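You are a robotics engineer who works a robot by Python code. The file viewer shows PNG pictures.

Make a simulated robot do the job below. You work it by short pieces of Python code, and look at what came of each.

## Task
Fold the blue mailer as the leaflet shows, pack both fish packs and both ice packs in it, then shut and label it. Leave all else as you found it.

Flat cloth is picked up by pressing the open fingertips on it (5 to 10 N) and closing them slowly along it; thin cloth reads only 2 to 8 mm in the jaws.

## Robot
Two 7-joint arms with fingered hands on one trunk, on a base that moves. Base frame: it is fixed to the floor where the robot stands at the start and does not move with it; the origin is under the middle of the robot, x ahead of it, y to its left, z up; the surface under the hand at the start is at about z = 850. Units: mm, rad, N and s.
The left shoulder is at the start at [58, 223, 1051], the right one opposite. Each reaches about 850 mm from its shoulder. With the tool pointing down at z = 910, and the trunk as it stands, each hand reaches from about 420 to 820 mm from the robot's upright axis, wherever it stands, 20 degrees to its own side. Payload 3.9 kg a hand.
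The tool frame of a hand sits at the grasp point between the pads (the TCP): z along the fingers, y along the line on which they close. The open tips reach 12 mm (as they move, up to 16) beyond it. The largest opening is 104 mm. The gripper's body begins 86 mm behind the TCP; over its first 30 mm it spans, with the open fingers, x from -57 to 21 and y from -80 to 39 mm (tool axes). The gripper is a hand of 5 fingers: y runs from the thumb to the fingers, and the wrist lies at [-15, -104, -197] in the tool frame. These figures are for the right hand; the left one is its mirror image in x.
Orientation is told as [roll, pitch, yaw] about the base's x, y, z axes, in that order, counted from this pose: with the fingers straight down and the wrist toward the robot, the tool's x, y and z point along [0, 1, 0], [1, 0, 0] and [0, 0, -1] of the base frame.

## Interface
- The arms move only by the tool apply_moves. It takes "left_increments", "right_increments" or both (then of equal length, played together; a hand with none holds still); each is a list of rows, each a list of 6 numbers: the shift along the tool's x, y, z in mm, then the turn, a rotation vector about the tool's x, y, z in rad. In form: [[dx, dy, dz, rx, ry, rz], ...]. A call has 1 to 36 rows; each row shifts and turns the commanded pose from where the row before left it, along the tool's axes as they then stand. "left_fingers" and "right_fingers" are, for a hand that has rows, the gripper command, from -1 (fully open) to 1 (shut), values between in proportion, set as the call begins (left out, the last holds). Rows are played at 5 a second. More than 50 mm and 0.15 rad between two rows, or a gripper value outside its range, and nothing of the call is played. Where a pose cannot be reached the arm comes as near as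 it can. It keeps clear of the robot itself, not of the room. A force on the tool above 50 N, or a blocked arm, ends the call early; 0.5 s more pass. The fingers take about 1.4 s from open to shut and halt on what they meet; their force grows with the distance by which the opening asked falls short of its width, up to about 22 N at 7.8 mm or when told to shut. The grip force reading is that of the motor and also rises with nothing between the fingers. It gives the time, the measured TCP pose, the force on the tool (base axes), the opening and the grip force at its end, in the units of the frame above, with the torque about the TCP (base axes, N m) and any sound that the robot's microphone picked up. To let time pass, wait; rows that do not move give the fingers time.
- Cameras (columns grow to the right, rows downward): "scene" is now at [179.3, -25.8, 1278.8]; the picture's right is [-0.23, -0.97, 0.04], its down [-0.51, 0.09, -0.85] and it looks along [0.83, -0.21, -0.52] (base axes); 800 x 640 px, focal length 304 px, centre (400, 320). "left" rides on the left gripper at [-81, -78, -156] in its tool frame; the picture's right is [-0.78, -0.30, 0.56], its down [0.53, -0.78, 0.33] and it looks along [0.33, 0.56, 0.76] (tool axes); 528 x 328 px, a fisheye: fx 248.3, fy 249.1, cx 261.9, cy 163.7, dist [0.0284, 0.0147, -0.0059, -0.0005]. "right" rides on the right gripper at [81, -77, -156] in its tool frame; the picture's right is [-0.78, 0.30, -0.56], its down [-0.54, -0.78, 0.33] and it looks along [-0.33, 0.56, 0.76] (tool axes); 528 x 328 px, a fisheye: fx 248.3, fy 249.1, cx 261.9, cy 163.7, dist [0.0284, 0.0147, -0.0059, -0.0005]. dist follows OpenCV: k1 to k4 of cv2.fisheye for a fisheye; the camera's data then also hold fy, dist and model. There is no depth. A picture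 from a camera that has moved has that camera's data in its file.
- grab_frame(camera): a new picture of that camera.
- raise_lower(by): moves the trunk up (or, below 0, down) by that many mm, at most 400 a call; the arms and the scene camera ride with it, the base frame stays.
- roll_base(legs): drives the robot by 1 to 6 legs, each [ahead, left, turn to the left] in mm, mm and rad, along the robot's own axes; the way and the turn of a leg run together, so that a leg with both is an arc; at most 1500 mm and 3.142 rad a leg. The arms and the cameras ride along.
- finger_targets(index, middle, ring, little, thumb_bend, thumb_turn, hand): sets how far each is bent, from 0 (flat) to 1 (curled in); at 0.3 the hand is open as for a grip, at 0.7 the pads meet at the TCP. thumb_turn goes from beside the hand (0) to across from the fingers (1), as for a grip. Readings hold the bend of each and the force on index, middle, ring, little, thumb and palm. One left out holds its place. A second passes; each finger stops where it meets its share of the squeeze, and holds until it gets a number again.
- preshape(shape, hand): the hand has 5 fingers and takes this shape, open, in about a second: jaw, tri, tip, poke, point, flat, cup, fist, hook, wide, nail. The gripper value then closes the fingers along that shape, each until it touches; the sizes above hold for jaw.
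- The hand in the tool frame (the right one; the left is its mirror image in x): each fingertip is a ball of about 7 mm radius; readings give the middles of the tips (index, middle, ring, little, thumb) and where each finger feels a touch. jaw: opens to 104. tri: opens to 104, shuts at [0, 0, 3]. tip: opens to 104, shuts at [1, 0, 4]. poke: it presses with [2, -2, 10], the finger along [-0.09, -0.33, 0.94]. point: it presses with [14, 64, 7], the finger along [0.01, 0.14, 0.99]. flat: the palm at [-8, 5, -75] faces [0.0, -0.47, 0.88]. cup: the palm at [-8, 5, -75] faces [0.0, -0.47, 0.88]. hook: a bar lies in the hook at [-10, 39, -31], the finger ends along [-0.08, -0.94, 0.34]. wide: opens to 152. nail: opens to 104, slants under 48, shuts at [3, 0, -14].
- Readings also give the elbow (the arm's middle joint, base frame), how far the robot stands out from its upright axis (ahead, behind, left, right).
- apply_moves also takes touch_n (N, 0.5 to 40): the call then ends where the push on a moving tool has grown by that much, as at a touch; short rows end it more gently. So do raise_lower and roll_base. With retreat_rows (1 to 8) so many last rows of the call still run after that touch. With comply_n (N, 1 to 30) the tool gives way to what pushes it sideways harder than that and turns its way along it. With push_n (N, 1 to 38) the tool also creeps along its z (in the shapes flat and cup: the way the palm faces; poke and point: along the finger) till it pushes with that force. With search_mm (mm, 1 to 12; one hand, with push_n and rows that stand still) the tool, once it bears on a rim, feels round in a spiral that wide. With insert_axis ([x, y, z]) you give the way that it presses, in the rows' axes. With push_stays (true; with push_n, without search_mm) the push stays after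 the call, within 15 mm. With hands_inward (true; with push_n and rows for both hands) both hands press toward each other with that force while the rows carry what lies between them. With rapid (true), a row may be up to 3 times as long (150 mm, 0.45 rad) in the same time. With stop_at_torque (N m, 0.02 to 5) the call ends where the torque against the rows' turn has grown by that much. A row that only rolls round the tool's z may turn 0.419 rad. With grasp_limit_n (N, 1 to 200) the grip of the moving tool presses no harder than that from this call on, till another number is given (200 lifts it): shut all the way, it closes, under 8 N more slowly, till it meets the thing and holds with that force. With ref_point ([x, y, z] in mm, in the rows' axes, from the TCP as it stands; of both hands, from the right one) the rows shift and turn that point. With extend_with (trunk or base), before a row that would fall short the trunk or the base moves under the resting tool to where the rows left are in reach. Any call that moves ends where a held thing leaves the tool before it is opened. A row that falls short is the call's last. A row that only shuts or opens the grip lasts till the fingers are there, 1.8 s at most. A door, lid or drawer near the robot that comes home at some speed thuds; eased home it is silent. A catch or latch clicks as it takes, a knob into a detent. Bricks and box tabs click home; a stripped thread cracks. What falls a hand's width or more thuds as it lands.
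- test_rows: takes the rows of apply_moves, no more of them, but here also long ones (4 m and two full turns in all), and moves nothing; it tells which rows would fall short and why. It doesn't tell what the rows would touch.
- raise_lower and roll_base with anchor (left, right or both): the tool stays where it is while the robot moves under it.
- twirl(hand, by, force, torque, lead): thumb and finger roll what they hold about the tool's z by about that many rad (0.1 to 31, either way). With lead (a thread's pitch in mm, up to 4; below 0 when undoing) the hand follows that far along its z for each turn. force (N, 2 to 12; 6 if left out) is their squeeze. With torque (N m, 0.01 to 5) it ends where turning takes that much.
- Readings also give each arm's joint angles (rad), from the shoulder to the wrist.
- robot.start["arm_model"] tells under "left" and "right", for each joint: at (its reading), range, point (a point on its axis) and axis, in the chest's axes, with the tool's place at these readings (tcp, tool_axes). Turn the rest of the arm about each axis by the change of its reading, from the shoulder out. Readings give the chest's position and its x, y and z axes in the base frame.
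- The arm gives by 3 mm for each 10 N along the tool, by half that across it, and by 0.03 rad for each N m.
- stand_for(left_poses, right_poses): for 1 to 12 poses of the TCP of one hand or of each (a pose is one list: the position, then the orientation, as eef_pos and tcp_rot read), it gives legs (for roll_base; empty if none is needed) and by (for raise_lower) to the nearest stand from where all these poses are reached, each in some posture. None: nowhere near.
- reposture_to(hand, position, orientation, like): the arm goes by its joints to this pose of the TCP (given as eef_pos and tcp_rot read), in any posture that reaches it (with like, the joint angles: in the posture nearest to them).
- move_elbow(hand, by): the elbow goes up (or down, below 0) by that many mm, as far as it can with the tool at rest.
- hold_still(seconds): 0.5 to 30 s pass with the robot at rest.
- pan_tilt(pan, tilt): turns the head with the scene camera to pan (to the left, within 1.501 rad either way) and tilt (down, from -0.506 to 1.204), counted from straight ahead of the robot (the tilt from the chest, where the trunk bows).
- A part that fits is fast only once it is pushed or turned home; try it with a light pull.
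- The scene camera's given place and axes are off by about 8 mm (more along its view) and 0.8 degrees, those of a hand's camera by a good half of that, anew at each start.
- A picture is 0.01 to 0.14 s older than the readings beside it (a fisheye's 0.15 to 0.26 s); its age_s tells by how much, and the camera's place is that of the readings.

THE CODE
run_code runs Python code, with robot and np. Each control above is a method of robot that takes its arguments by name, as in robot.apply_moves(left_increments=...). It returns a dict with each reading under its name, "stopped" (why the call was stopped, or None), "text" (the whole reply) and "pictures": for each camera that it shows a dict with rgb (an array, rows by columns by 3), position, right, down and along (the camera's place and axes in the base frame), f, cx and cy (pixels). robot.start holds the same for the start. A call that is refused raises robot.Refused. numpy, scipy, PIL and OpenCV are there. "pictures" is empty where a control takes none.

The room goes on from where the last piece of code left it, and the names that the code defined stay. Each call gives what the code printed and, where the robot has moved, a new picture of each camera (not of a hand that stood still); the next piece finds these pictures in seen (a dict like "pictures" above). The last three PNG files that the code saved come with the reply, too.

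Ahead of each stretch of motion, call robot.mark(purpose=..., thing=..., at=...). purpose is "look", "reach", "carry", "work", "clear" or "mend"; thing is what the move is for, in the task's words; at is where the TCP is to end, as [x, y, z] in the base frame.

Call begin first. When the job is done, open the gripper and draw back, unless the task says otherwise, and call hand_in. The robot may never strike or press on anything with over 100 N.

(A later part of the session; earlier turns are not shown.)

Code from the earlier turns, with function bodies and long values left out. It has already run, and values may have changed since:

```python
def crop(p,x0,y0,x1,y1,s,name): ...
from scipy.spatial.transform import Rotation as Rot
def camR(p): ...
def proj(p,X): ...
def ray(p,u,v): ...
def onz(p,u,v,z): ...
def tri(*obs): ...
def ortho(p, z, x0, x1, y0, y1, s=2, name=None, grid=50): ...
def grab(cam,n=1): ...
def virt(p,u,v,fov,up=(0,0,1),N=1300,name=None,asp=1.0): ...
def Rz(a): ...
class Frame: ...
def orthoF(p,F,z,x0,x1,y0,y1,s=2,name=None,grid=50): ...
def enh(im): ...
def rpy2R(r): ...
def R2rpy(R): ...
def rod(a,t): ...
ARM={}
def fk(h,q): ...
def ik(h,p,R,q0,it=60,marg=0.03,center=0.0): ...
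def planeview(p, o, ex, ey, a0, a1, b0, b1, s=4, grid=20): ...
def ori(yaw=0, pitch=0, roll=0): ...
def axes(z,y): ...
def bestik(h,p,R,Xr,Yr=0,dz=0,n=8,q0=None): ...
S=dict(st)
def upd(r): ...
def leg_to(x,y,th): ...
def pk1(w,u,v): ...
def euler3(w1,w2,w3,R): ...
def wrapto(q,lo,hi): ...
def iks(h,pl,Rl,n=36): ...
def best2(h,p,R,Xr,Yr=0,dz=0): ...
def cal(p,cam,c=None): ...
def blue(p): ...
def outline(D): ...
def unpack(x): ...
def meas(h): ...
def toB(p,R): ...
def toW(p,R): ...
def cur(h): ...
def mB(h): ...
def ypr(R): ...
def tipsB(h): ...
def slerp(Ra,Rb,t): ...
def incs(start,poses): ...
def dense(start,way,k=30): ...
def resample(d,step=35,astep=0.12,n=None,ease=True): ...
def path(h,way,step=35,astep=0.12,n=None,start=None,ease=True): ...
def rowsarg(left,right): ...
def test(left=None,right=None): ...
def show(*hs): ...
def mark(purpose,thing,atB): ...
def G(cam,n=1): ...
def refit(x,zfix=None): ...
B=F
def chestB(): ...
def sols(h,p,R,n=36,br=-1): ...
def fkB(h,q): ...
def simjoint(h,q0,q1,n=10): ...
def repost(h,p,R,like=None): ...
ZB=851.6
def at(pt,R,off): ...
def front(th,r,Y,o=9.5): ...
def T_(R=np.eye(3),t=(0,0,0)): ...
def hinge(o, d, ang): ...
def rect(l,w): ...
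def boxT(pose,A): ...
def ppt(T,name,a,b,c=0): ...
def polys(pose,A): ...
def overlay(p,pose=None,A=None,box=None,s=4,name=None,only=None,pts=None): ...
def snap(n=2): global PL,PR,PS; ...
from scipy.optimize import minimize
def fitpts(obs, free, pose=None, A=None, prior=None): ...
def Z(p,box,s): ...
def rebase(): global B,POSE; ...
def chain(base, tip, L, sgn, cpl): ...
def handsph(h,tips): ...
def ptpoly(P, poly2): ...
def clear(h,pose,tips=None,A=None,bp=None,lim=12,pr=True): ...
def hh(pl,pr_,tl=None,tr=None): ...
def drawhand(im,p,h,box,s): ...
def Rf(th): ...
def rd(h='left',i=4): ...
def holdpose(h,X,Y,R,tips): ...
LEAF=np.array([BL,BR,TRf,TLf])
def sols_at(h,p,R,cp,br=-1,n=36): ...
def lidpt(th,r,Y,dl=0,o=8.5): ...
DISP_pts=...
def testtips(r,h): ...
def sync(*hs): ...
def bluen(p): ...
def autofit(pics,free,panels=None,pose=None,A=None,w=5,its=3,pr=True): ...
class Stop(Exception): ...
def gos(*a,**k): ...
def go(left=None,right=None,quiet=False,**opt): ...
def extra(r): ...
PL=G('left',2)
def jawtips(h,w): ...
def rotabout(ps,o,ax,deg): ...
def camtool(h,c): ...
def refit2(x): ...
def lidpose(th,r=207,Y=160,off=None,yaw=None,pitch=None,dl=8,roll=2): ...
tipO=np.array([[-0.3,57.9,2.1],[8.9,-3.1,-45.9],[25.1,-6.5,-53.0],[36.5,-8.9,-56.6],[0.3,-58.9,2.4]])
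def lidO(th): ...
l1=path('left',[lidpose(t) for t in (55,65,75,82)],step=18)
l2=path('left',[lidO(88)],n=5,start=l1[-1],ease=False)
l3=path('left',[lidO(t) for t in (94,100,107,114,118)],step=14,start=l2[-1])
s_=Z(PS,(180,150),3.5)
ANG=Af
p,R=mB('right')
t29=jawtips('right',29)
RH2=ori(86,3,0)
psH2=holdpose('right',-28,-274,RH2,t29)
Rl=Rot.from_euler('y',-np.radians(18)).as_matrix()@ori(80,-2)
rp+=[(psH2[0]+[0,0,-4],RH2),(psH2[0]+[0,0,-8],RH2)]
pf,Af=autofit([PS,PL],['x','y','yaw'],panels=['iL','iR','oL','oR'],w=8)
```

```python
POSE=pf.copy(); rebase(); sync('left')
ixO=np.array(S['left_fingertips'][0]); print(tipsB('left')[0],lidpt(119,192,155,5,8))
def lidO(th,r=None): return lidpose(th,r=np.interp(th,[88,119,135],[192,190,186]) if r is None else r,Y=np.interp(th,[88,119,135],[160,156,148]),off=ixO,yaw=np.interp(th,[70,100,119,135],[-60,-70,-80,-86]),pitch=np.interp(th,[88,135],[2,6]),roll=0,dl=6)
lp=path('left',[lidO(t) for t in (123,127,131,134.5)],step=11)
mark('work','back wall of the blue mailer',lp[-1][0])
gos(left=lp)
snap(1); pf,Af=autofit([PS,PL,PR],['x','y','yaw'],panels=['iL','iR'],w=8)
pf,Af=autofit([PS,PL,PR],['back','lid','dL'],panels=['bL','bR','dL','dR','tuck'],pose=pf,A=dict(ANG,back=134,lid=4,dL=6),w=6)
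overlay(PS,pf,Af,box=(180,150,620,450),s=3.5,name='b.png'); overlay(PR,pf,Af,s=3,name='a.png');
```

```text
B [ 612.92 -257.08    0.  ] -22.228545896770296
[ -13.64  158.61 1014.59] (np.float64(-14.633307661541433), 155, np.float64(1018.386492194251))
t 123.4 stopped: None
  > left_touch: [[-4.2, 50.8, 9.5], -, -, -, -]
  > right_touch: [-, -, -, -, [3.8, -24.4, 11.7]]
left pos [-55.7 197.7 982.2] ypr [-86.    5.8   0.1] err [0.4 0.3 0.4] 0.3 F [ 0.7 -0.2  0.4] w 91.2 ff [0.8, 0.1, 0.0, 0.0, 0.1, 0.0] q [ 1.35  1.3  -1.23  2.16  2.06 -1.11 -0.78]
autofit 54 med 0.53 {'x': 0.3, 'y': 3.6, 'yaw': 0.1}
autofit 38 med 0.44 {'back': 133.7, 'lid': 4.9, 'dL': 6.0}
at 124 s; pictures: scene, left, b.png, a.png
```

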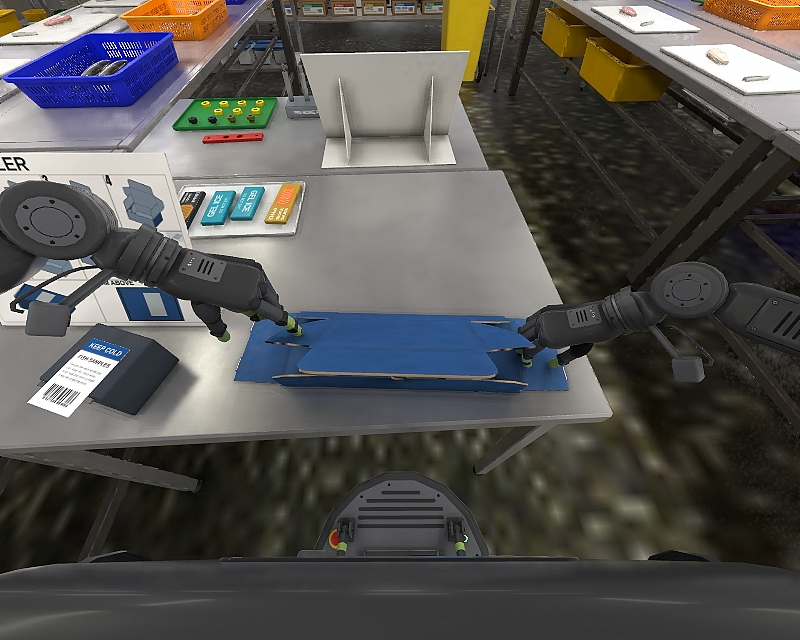

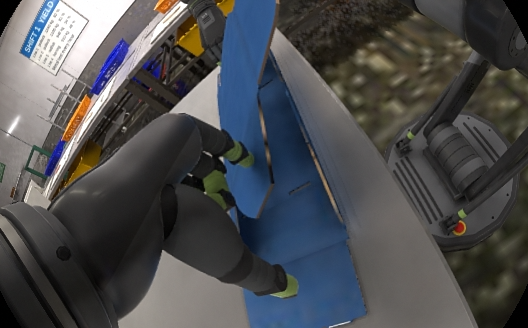

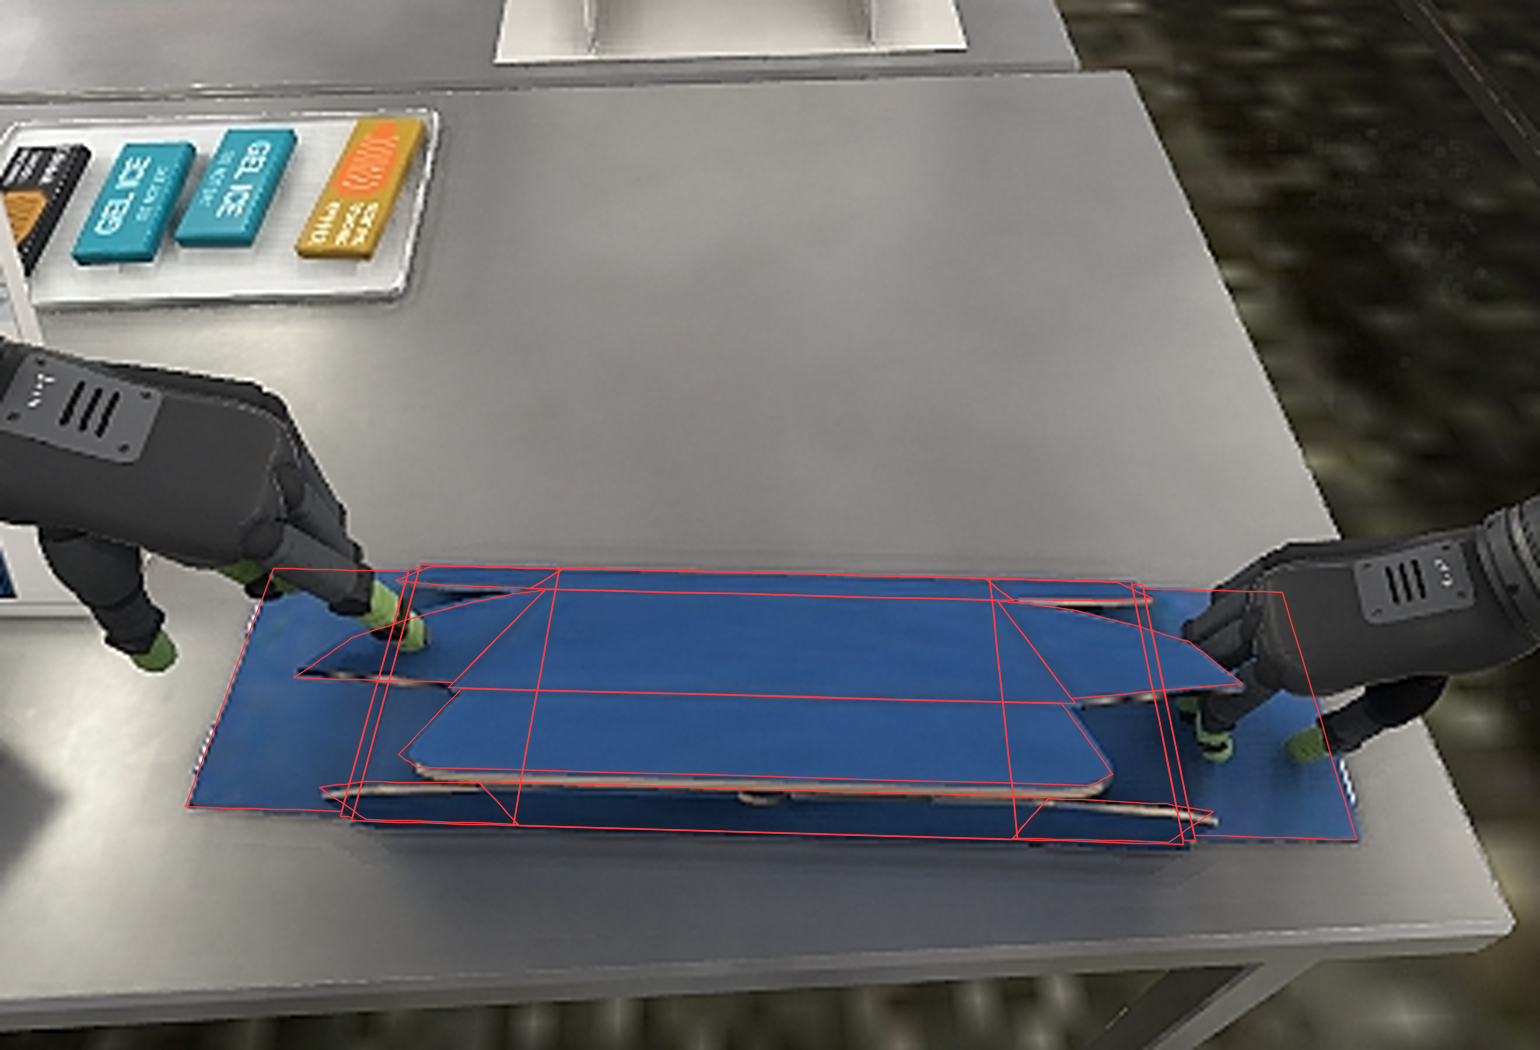

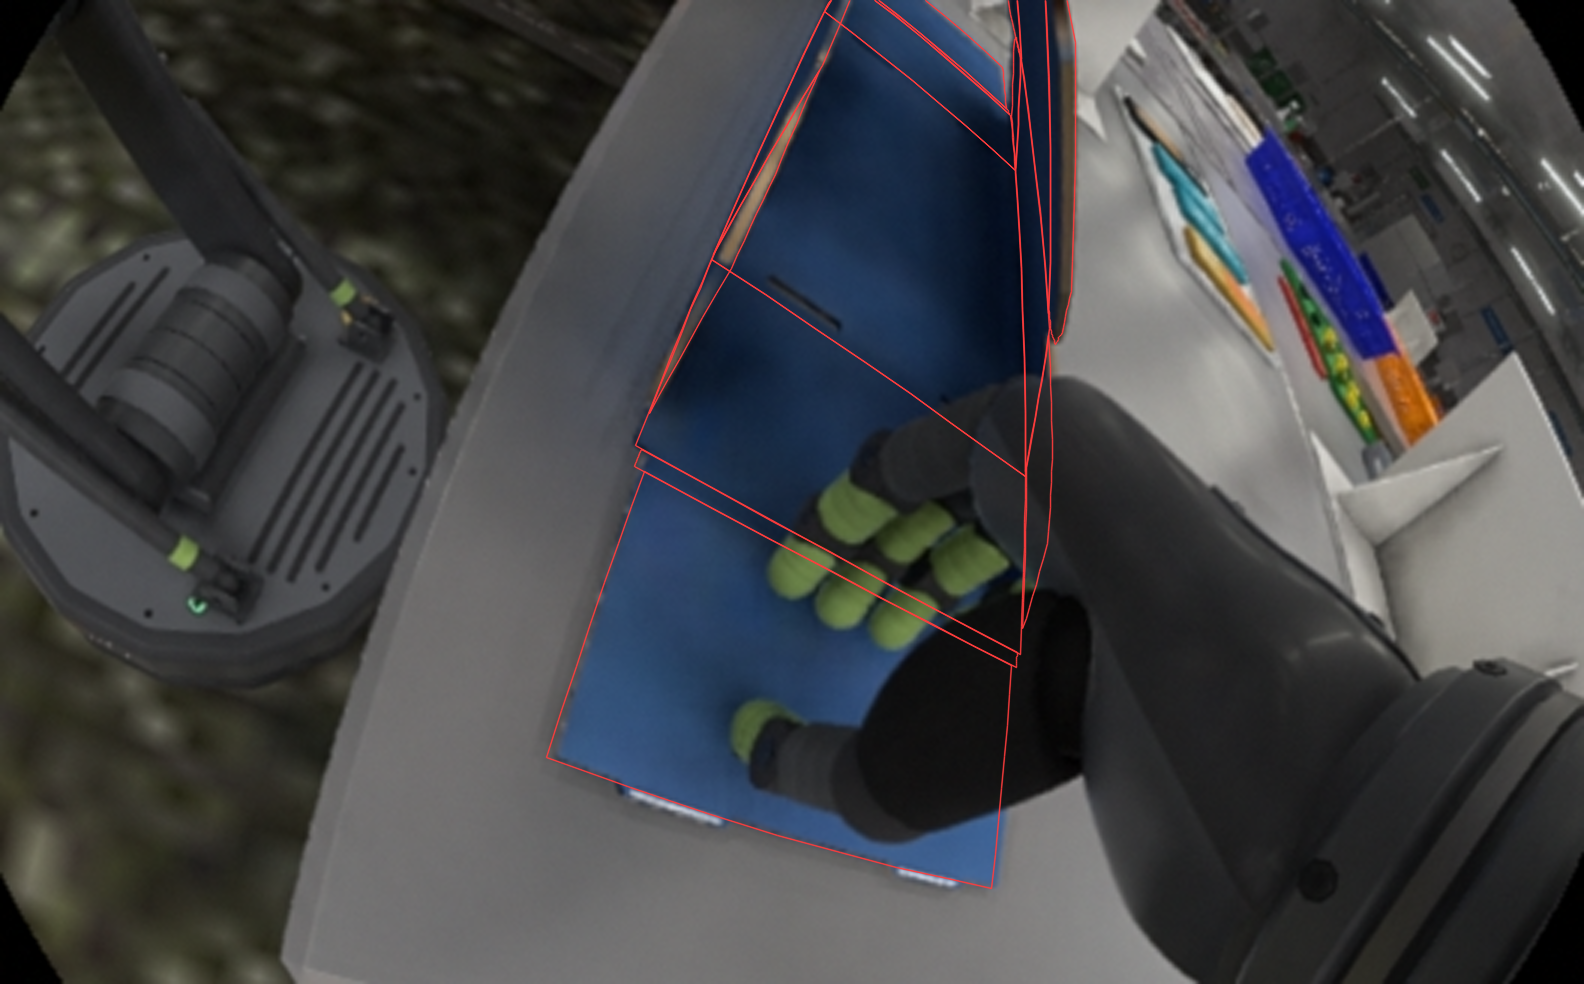

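```python
r=upd(robot.hold_still(seconds=16)); print(S['left_finger forces'])
lp=path('left',[lidO(t,196) for t in (125,115,105,95,85,76)],step=22)
for t in (95,85,76): clear('left',lidO(t,196),A=dict(ANG,back=t+3,lid=2,dL=2))
mark('clear','back wall of the blue mailer',lp[-1][0])
gos(left=lp)
snap(2); pf,Af=autofit([PS,PL,PR],['x','y','yaw'],panels=['iL','iR'],w=8)
pf,Af=autofit([PS,PL,PR],['back','lid','dL'],panels=['bL','bR','dL','dR','tuck'],pose=pf,A=dict(ANG,back=84,lid=1,dL=1),w=9)
overlay(PS,pf,Af,box=(180,100,620,450),s=3.2,name='b.png'); overlay(PR,pf,Af,s=3,name='a.png');
```

```text
[0.7, 0.1, 0.1, 0.0, 0.0, 0.1]
   left dL/index3:4, dL/index2:6, dL/index1:11
   left dL/index2:3, dL/index3:4, dL/index1:7, dL/middle1:11, dL/middle2:11
   left dL/index2:-1, dL/index3:1, dL/index1:4, dL/middle1:8, dL/middle2:8
t 145.8 stopped: None
  > right_touch: [-, -, -, -, [4.4, -24.6, 12.4]]
left pos [ 101.   202.  1044.8] ypr [-62.1   1.8   0. ] err [ 0.2 -1.5 -0.8] 0.2 F [ 0.  -0.1 -0.3] w 94.1 ff [0.2, 0.0, 0.0, 0.1, 0.1, 0.1] q [ 1.59  0.97 -1.27  1.71  1.84 -1.21 -0.39]
autofit 94 med 0.57 {'x': -0.7, 'y': 2.4, 'yaw': 0.2}
autofit 133 med 0.52 {'back': 82.3, 'lid': -0.8, 'dL': -1.0}
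at 147 s; pictures: scene, left, b.png, a.png
```

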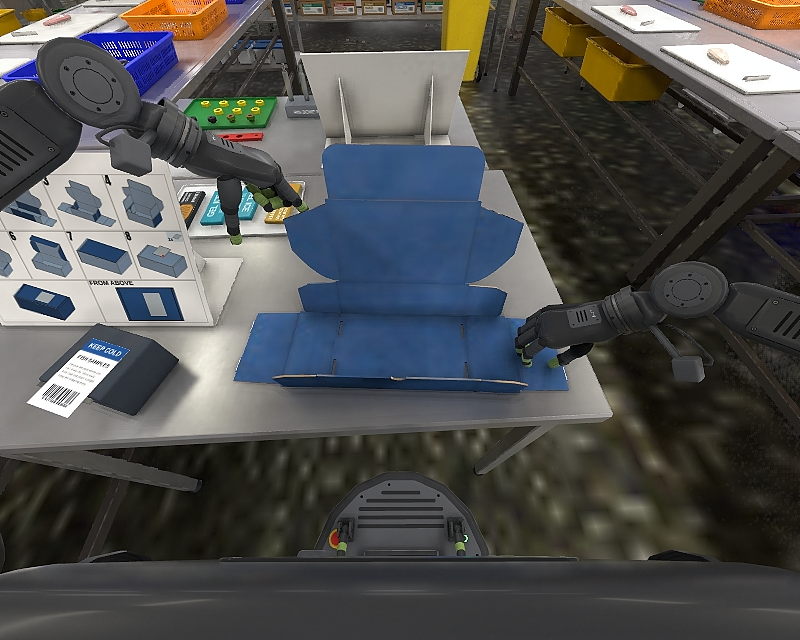

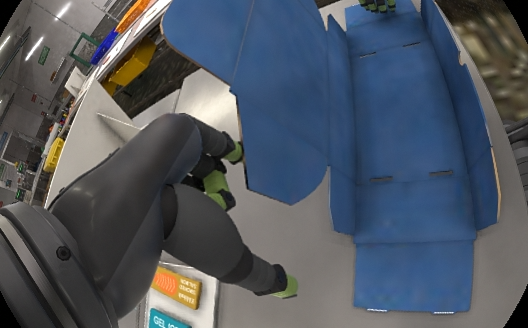

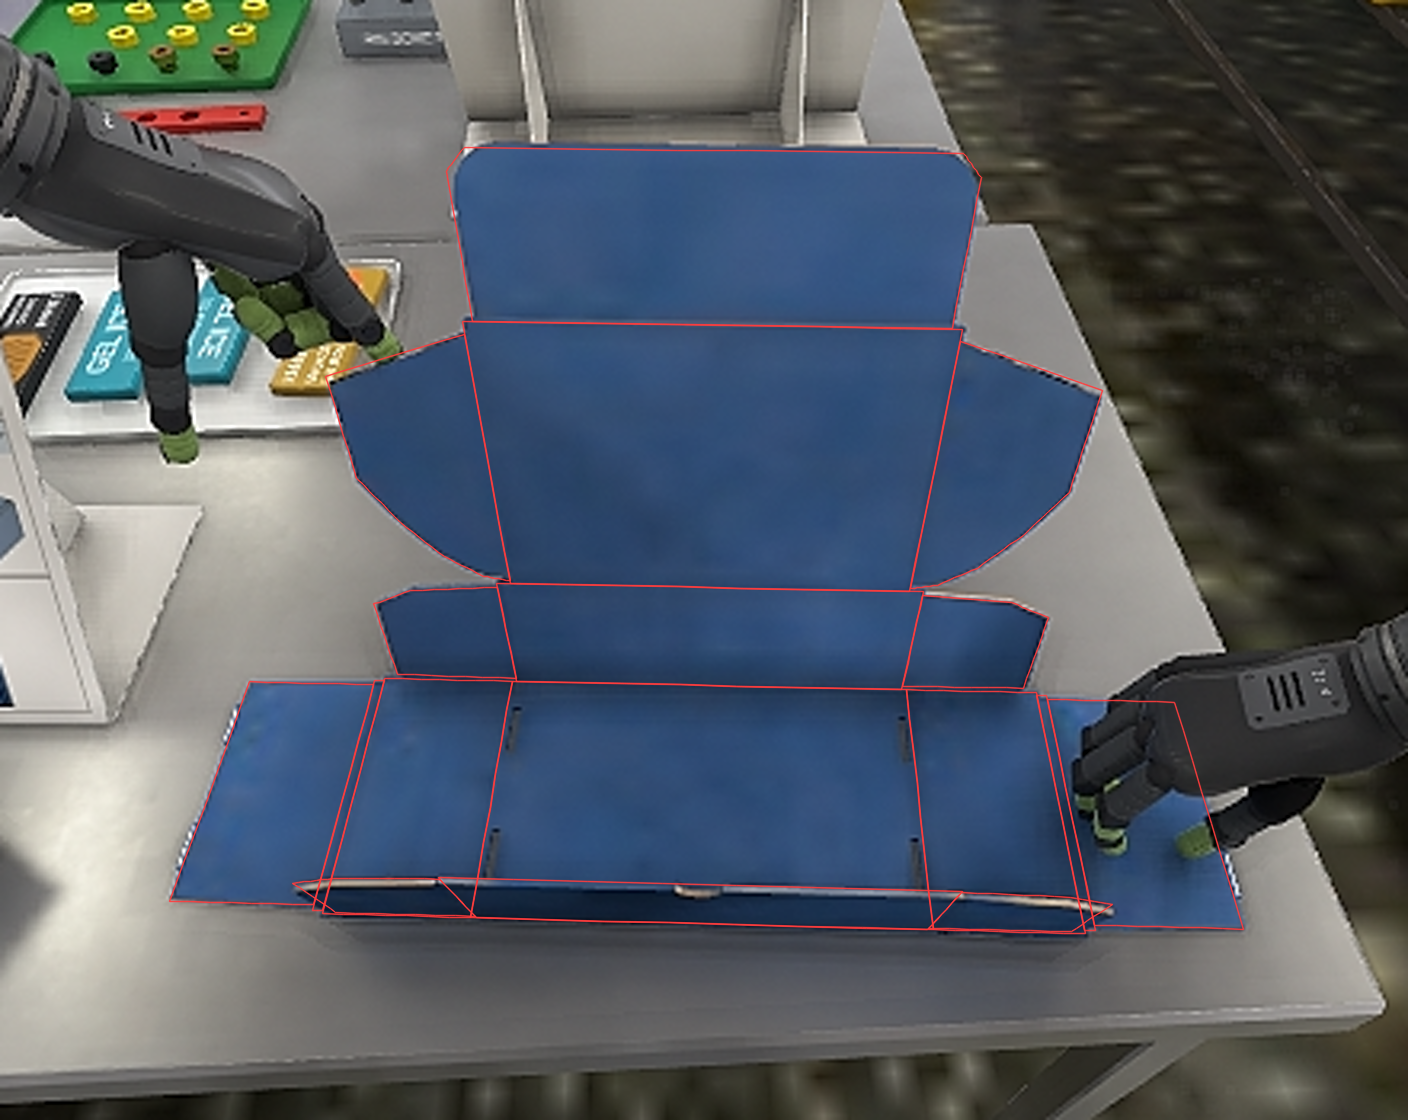

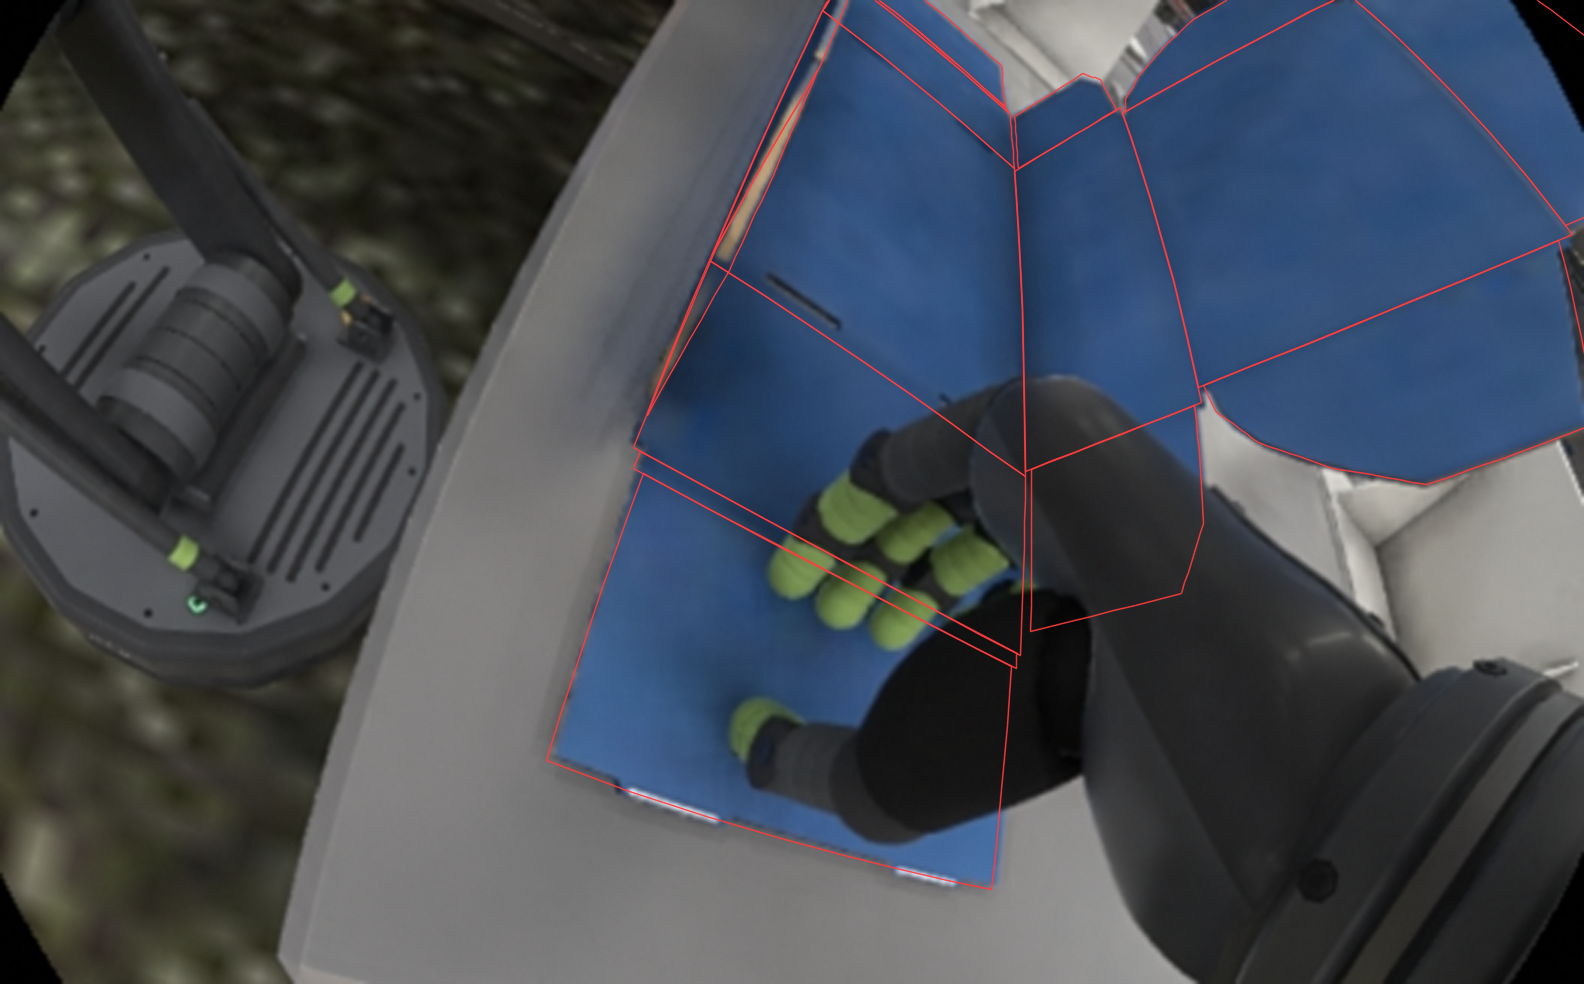

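```python
POSE=pf.copy(); ANG.update(back=82.3,lid=-.8,dL=0,front=80.5); rebase()
DISP=np.array([d[0] for d in DISP_pts])
def obst(X,r):
    # X box-frame points; clearance to leaflet and printer (with label)
    W=B.w(X); e1=LEAF[1]-LEAF[0]; e2=LEAF[3]-LEAF[0]; L1,L2=np.linalg.norm(e1),np.linalg.norm(e2); e1=e1/L1; e2=e2-e1*(e1@e2); e2/=np.linalg.norm(e2); n=np.cross(e1,e2)
    dl=ptpoly((W-LEAF[0])@np.array([e1,e2,n]).T,[(0,0),(L1,0),(L1,L2),(0,L2)])-r-3
    a=DISP[5]-DISP[0]; a[2]=0; a/=np.linalg.norm(a); b=np.array([-a[1],a[0],0]); Q=(W-DISP[0])@np.array([a,b,[0,0,1]]).T
    lo=np.array([0,-100,-80]); hi=np.array([155,25,4]); dd=np.linalg.norm(np.maximum(0,np.maximum(lo-Q,Q-hi)),axis=1)-r
    return dl,dd
_clear=clear
def clear(h,pose,tips=None,A=None,bp=None,lim=12,pr=True):
    out=_clear(h,pose,tips,A,bp,lim,False); C,r,nm=handsph(h,S[h+'_fingertips'] if tips is None else tips); X=C@pose[1].T+pose[0]
    for k,d in zip(('leaflet','printer'),obst(X,r)):
        if d.min()<lim+20: out[(k,nm[d.argmin()])]=d.min()
    if pr: print('  ',h,', '.join(f'{a}/{b}:{v:.0f}' for (a,b),v in sorted(out.items(),key=lambda t:t[1])[:9]))
    return out
print(B.l(LEAF).round(),B.l(DISP).round())
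def mir(ps): M=np.diag([1,-1,1.]); return (ps[0]*[1,-1,1],M@ps[1]@np.diag([-1,1,1.]))
def earpt(name,a,rr=62,hh_=26,o=8.8,wall=None):
    A=dict(ANG); A[name]=a
    if wall is not None: A['front' if name[0]=='f' else 'back']=wall
    T,poly=boxT(POSE,A); sg=np.sign(poly[name][-1][1]); return ppt(T,name,rr,sg*hh_,-o),A
def lean(R,deg): return Rot.from_euler('x',np.radians(deg)).as_matrix()@R
ixO=tipO[0]
def backear(a,side='L',rr=None):
    w=np.interp(a,[0,25,60,100,135],[82,89,88,82,78])
    pt,A=earpt('b'+side,a,np.interp(a,[0,40],[65,61]) if rr is None else rr,wall=w)
    R=lean(ori(np.interp(a,[0,135],[-40,-48]),np.interp(a,[0,135],[6,2])),-np.interp(a,[0,60,135],[17,10,5]))
    if side=='R': R=mir((np.zeros(3),R))[1]
    return at(pt,R,ixO*[1 if side=='L' else -1,1,1]),A
def frontear(a,side='L',rr=None):
    w=np.interp(a,[0,25,60,100,135],[81,88,87,81,76])
    pt,A=earpt('f'+side,a,np.interp(a,[0,40],[65,61]) if rr is None else rr,wall=w)
    R=ori(np.interp(a,[0,135],[-80,-95]),np.interp(a,[0,135],[5,3]))
    if side=='R': R=mir((np.zeros(3),R))[1]
    return at(pt,R,ixO*[1 if side=='L' else -1,1,1]),A
RH3=ori(82,0,0); psH3=holdpose('right',-12,-45,RH3,t29)
for f in (backear,frontear):
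    for a in (-4,0,20,45,70,90,115,135):
        ps,A=f(a); 
        if f is frontear: A['bL']=78
        o=sols('left',*ps); print(a,ps[0].round(),round(o[0][0],2) if o else None,hh(ps,psH3,tl=tipO)[0],end=''); clear('left',ps,tips=tipO,A=A,lim=8)
```

```text
B [ 613.15 -254.57    0.  ] -22.010254793418568
[[  26.  792.  852.]
 [  43.  372.  852.]
 [ 201.  380. 1113.]
 [ 183.  801. 1113.]] [[-147.  536.  926.]
 [-167.  463.  925.]
 [  -0.  525.  919.]
 [ -34.  409.  920.]
 [ -37.  406.  852.]
 [ -38.  505.  928.]
 [ -58.  431.  928.]]
-4 [ 53. 222. 860.] 0.59 168   left table/thumb3:-17, bL/index1:-9, bL/index2:-9, iL/thumb3:-7, bL/index3:-2, iL/thumb2:-1, table/thumb2:2
0 [ 48. 223. 861.] 0.57 167   left table/thumb3:-17, bL/index1:-10, bL/index2:-10, iL/thumb3:-8, bL/index3:-1, iL/thumb2:-0, table/thumb2:2
20 [ 24. 221. 865.] 0.48 156   left table/thumb3:-11, iL/thumb3:-7, bL/index1:-5, bL/index2:-4, bL/index3:0, iL/thumb2:5
45 [  1. 210. 868.] 0.38 138   left iL/thumb3:-9, table/thumb3:-6, bL/index1:-1, bL/index2:-1, bL/index3:0
70 [-14. 192. 872.] 0.29 115   left iL/thumb3:-2, bL/index2:-2, bL/index3:-2, bL/index1:-1, table/thumb3:1
90 [-18. 173. 877.] 0.25 94   left bL/index2:-2, bL/index3:-2, bL/index1:0, sL/thumb3:4, iL/thumb3:4, oL/thumb3:5, table/thumb3:7
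115 [-13. 147. 882.] 0.25 68   left bL/index2:-2, bL/index3:-2, bL/index1:3
135 [ -1. 129. 883.] 0.29 50   left bL/index2:-1, bL/index3:-1, bL/index1:5
-4 [-107.  244.  872.] 0.27 167   left fL/index1:-3, fL/index2:-3, fL/index3:-1, table/thumb3:6
0 [-103.  245.  873.] 0.29 165   left fL/index1:-3, fL/index2:-3, fL/index3:-1, table/thumb3:7
20 [-76. 243. 875.] 0.37 153   left fL/index2:-1, fL/index3:-1, fL/index1:1
45 [-49. 230. 877.] 0.46 134   left fL/index2:-2, fL/index3:-2, fL/index1:1
70 [-30. 210. 879.] 0.51 111   left fL/index2:-4, fL/index3:-4, fL/index1:-1
90 [-23. 190. 883.] 0.53 90   left fL/index2:-4, fL/index3:-4, fL/index1:-2
115 [-24. 163. 887.] 0.52 65   left fL/index2:-4, fL/index3:-4, fL/index1:-1, bL/little1:-0, bL/little2:-0, bL/ring1:3, bL/ring2:3
135 [-33. 144. 887.] 0.49 51   left fL/index2:-2, fL/index3:-2, fL/index1:2, bL/little2:3, bL/little3:4
at 147 s; pictures: none, as the robot has not moved
```

```python
def nailtips(h,w):
    t=tipO.copy(); t[0]=[-1,w/2+6,3.5 if w<100 else 2.1]; t[4]=[.3,-(w/2+7),2.5]; return t*([1,1,1] if h=='left' else [-1,1,1])
def score(h,ps,tips,A,skip,cap=8,ikw=True):
    C,r,nm=handsph(h,tips); X=C@ps[1].T+ps[0]; T,poly=boxT(POSE,A); nm=np.array(nm); c=0; mn=99
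    for k in T:
        d=ptpoly((X-T[k][:3,3])@T[k][:3,:3],poly[k])-r-1.2
        for kk,part,al in skip:
            if kk==k: d=np.where(nm==part,d+al,d)
        c+=(np.maximum(0,cap-d)**2).sum(); mn=min(mn,d.min())
    d=X[:,2]-ZB-r; c+=(np.maximum(0,cap-d)**2).sum(); mn=min(mn,d.min())
    for d in obst(X,r): c+=(np.maximum(0,cap+20-d)**2).sum()
    cp,Cc_=chestB(); W=ps[0]+ps[1]@ARM[h]['wt']; dd=np.linalg.norm(W-(Cc_@ARM[h]['S']+cp)); c+=max(0,285-dd)**2*.3+max(0,dd-600)**2*.3
    return c,mn
def optori(h,pt,off,tips,A,skip,x0,reg=.02,cap=8):
    f=lambda v: score(h,at(pt,ori(*v),off),tips,A,skip,cap)[0]+reg*((v-x0)**2).sum()
    s=minimize(f,x0,method='Nelder-Mead',options=dict(xatol=.5,fatol=.2,initial_simplex=np.array(x0)+np.r_[np.zeros((1,3)),np.eye(3)*12])); return s.x,s.fun
for w in (60,104):
  tp=nailtips('left',w); print('w',w)
  for a in (-4,20,45,70,90,115,135):
    pt,A=earpt('bL',a,np.interp(a,[0,40],[65,62]),30,wall=np.interp(a,[0,25,60,100,135],[82,89,88,82,78]))
    v,c=optori('left',pt,tp[0],tp,A,[('bL','index3',8),('bL','index2',6),('bL','index1',4)],np.array([-45,0,-10.]))
    print(a,v.round(),round(c),end=''); clear('left',at(pt,ori(*v),tp[0]),tips=tp,A=A,lim=7)
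```

```text
w 60
-4 [-49.  -3. -22.] 4   left bL/index3:0
20 [-45.  -0. -10.] 0   left bL/index3:0, bL/index1:4, bL/index2:5
45 [-41.  -0. -15.] 1   left bL/index3:0, bL/index2:2, bL/index1:4
70 [-32.   3. -24.] 9   left bL/index3:0, bL/index2:1, bL/index1:5
90 [-59.   1.  18.] 195   left bL/index3:-7, bL/index2:-5, bL/index1:2, bL/middle1:4
115 [-45.  -5.  17.] 196   left bL/index3:-7, bL/index2:-4, bL/index1:1, bL/middle1:4
135 [-80.  19.  13.] 53   left bL/index2:-1, bL/index3:-1
w 104
-4 [-46.  -7. -20.] 3   left bL/index3:0, bL/index1:4, bL/index2:5
20 [-45.  -2. -15.] 1   left bL/index3:0, bL/index2:4, bL/index1:4
45 [-44.   0. -15.] 1   left bL/index3:0, bL/index2:2, bL/index1:4
70 [-42.   4. -20.] 3   left bL/index3:0, bL/index2:1, bL/index1:6
90 [-40.   8. -21.] 5   left bL/index3:0, bL/index2:1
115 [-39.  10. -19.] 7   left bL/index3:0, bL/index2:1
135 [-43.  10. -10.] 6   left bL/index3:0, bL/index2:0
at 147 s; pictures: none, as the robot has not moved
```

```python
AK=[-4,20,45,70,90,115,135]
BK=np.array([(-46,-7,-20),(-45,-3,-17),(-44,0,-17),(-42,4,-20),(-40,8,-20),(-39,10,-18),(-43,10,-12)],float)
FK=[]
for a in AK:
    pt,A=earpt('fL',a,np.interp(a,[0,40],[65,62]),30,wall=np.interp(a,[0,25,60,100,135],[81,88,87,81,76])); A['bL']=78
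    v,c=optori('left',pt,tipO[0],tipO,A,[('fL','index3',8),('fL','index2',6),('fL','index1',4)],np.array([-88,4,0.])); FK.append(v)
    print(a,v.round(),round(c),end=''); clear('left',at(pt,ori(*v),tipO[0]),tips=tipO,A=A,lim=7)
```

```text
-4 [-88.   4.   9.] 2   left fL/index3:0, fL/index2:2, fL/index1:4
20 [-90.   6.   7.] 1   left fL/index3:0, fL/index2:2, fL/index1:6
45 [-93.   7.  12.] 5   left fL/index3:0, fL/index2:1
70 [-102.    8.   14.] 13   left fL/index2:0, fL/index3:0
90 [-110.   10.   15.] 22   left fL/index2:-0, fL/index3:-0, fL/index1:7
115 [-77.  11. -12.] 9   left fL/index3:0, fL/index2:1
135 [-79.  11.  -5.] 4   left fL/index3:0, fL/index2:1, fL/index1:7
at 147 s; pictures: none, as the robot has not moved
```

```python
FK=np.array([(-88,4,8),(-89,6,7),(-90,8,6),(-90,10,2),(-86,11,-3),(-81,11,-7),(-80,11,-5)],float)
def earpose(name,a,o=8.8,rr=None):
    K=BK if name[0]=='b' else FK; w0=ANG['back' if name[0]=='b' else 'front']
    pt,A=earpt(name[0]+'L',a,np.interp(a,[0,40],[65,62]) if rr is None else rr,31,o=o,wall=np.interp(a,[0,25,60,100,135],[w0,89,88,w0,w0-4]))
    ps=at(pt,ori(*[np.interp(a,AK,K[:,i]) for i in range(3)]),tipO[0]); return (ps if name[1]=='L' else mir(ps))
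def chk(h,ps_list,tips=None,A=None,lim=3):
    for i,ps in enumerate(ps_list):
        o=clear(h,ps,tips=tips,A=A,pr=False,lim=lim)
        if o: print('  chk',h,i,{f'{a}/{b}':round(v) for (a,b),v in sorted(o.items(),key=lambda t:t[1])[:5]})
p,R=cur('left'); s0=earpose('bL',-4,o=11); o0=earpose('bL',-4,o=11,rr=95)
lp=path('left',[(p+[3,52,2],R),((70,262,985),slerp(R,s0[1],.5)),(o0[0]+[0,3,25],s0[1]),o0,s0],step=28)
pr_,Rr=mB('right')
rp=path('right',[(pr_+[0,0,10],Rr),((-16,-150,885),RH3),(psH3[0]+[0,-6,12],RH3),(psH3[0]+[0,0,0],RH3)],step=30)+[(psH3[0]+[0,0,-4],RH3),(psH3[0]+[0,0,-8],RH3)]
chk('left',lp,tipO); chk('right',rp,t29)
arcB=path('left',[earpose('bL',a) for a in (0,15,30,45,60,75,90,105,120,128,134)],step=13,start=s0)
t=test(left=lp+arcB,right=rp); assert 'every row is in reach' in t['text']
mark('reach','left back ear of the blue mailer',s0[0])
gos(left=lp,right=rp,left_fingers=-1); print(S['left_fingertips'],S['left_elbow'])
snap(); pf,Af=autofit([PS,PL,PR],['x','y','yaw','back'],panels=['iL','iR','bL','bR','dL','dR','tuck'])
overlay(PL,pf,Af,s=3,name='a.png',pts=tipsB('left')[[0,4]]);
```

```text
chk right 9 {'base/thumb3': 0, 'base/middle3': 0, 'base/index3': 0, 'table/thumb3': 3, 'table/middle3': 3}
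  chk right 10 {'base/thumb3': -4, 'base/middle3': -4, 'base/index3': -4, 'table/thumb3': -1, 'table/middle3': -1}
  chk right 11 {'base/thumb3': -8, 'base/middle3': -8, 'base/index3': -8, 'table/thumb3': -5, 'table/middle3': -5}
every row is in reach
left fingertips at the last pose, as now bent (base frame): [[680.0, -187.0, 890.0], [668.0, -116.0, 926.0], [682.0, -106.0, 930.0], [693.0, -99.0, 933.0], [631.0, -82.0, 871.0]]
right fingertips at the last pose, as now bent (base frame): [[602.0, -251.0, 851.0], [617.0, -259.0, 851.0], [632.0, -267.0, 855.0], [645.0, -273.0, 867.0], [585.0, -291.0, 852.0]]
t 150.9 stopped: None
  > right_touch: [[9.8, 22.1, 11.7], -, -, -, [3.2, -27.2, 12.0]]
left pos [ 62.9 229.6 888.9] ypr [-45.9  -7.3 -19.8] err [2.4 0.6 0.1] 0.4 F [ 0.6 -0.4 -0.6] w 98.1 ff [0.1, 0.0, 0.0, 0.0, 0.0, 0.1] q [ 1.32  1.05 -1.41  1.67  1.86 -1.05 -0.22]
right pos [ -7.2 -19.2 864.4] ypr [81.8 -0.2  0.2] err [1.7 3.5 8.6] 0.4 F [-0.8 -2.4 19.3] w 28.4 ff [3.9, 0.0, 0.0, 0.0, 15.8, 0.0] q [ 1.47  0.67 -1.72  2.01  1.39 -0.76 -0.04]
[[0.0, 58.4, 2.3], [9.5, -4.1, -47.5], [25.3, -6.9, -55.0], [37.9, -8.4, -61.6], [0.0, -59.3, 2.9]] [613.0, 278.7, 1110.3]
autofit 139 med 0.56 {'x': -0.3, 'y': -1.3, 'yaw': -0.0, 'back': 73.9}
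at 151 s; pictures: scene, right, left, a.png
```

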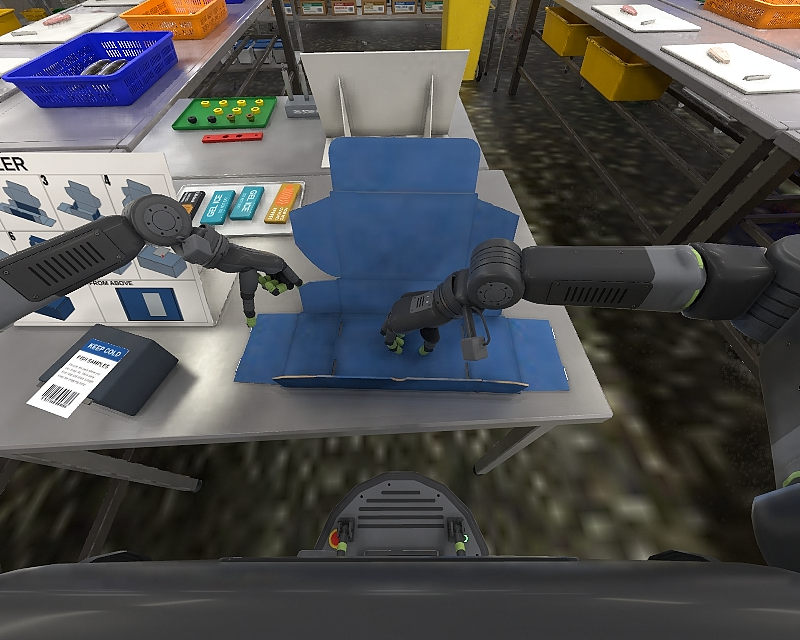

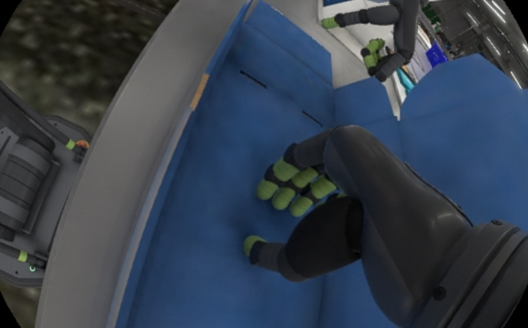

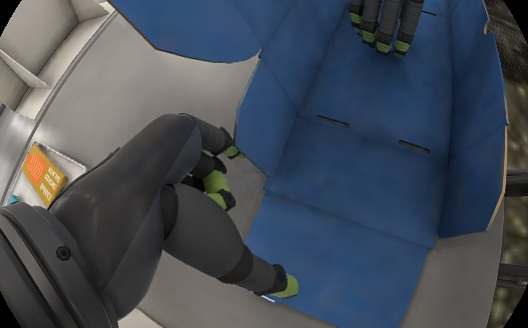

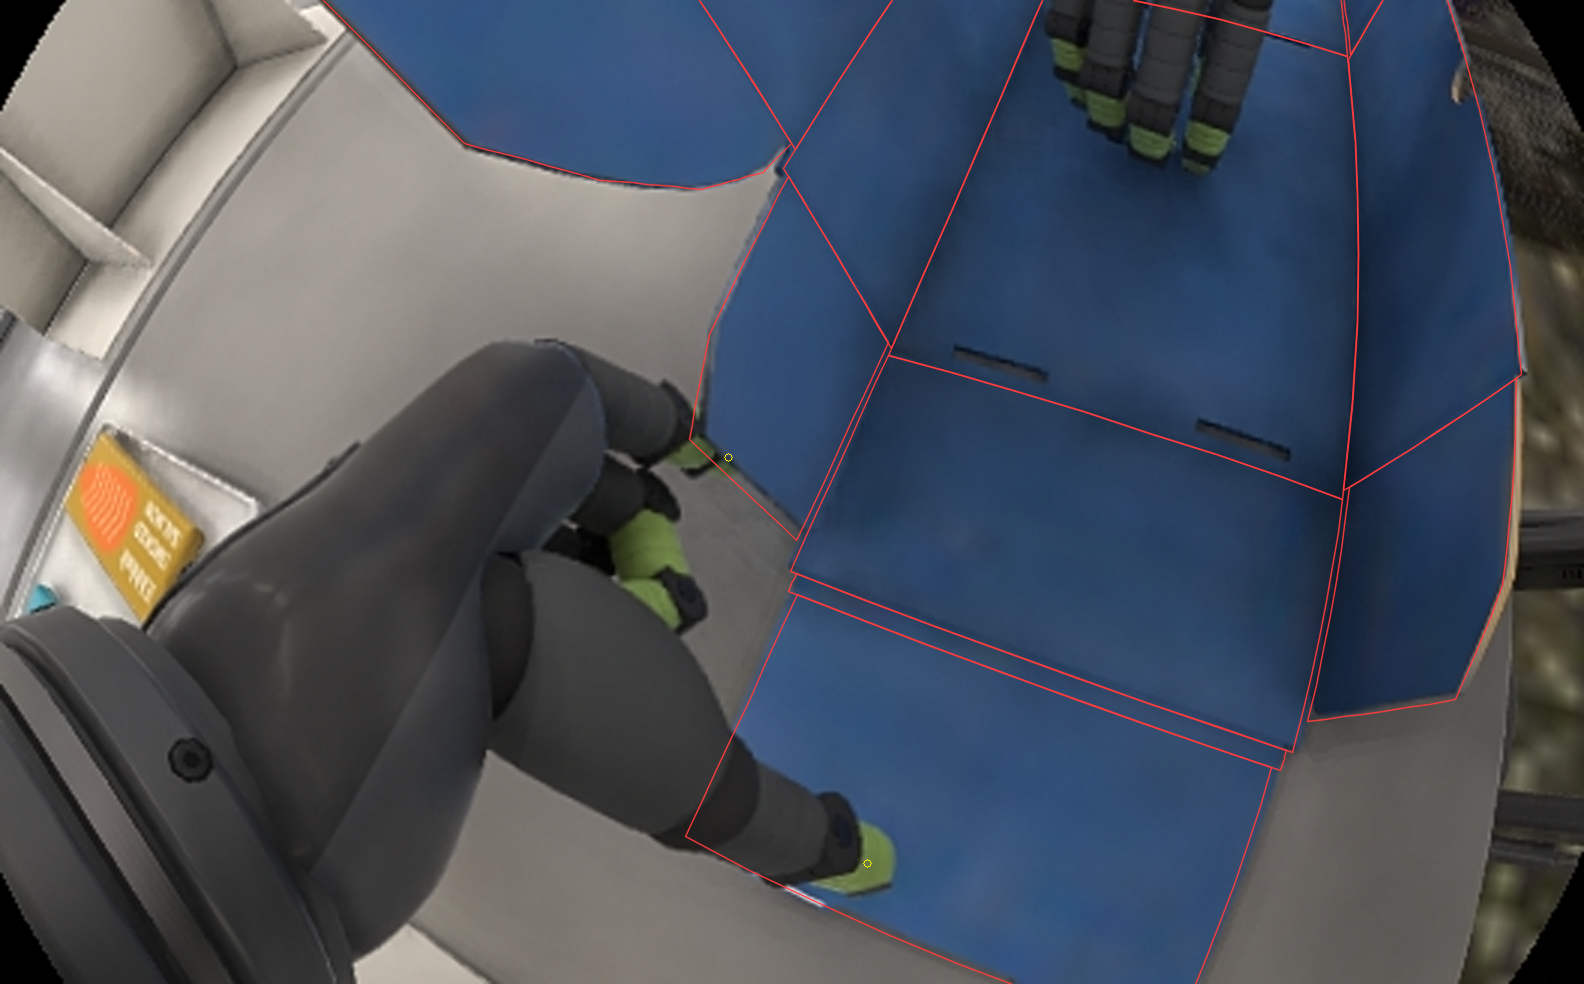

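```python
POSE=pf.copy(); ANG['back']=77; rebase()
arcB=path('left',[earpose('bL',a) for a in (3,15,30,45,60,75,90,105,120,128,133)],step=13)
mark('work','left back ear of the blue mailer',arcB[-1][0])
gos(left=arcB); show('right')
snap(1); A=dict(ANG,bL=133,back=73)
pf,Af=autofit([PS,PL,PR],['back'],panels=['bR','dL','dR','tuck'],A=A,w=9)
overlay(PL,pf,Af,s=3,name='a.png',pts=tipsB('left')[[0,4]]); overlay(PR,pf,Af,s=3,name='b.png');
```

```text
B [ 612.37 -255.63    0.  ] -22.056948821827763
t 155.1 stopped: None
  > left_touch: [[-2.6, 53.8, 11.0], -, -, -, -]
  > right_touch: [[10.1, 21.0, 11.5], -, -, -, [4.1, -25.3, 11.9]]
left pos [ -2.1 127.9 886.7] ypr [-42.9   9.9 -12.4] err [-0.1  1.4 -0.9] 0.4 F [-1.   1.   0.2] w 90.3 ff [0.7, 0.1, 0.1, 0.0, 0.0, 0.0] q [ 1.21  1.16 -1.48  2.21  1.2  -0.6   0.37]
right pos [ -7.2 -20.  864.8] ypr [81.8 -0.   0.1] err [1.3 1.4 9. ] 0.3 F [-0.1 -6.6 21. ] w 26.8 ff [0.6, 0.1, 0.1, 0.1, 20.3, 0.1] q [ 1.49  0.67 -1.74  2.01  1.4  -0.74 -0.04]
autofit 56 med 0.46 {'back': 75.3}
at 156 s; pictures: scene, left, a.png, b.png
```

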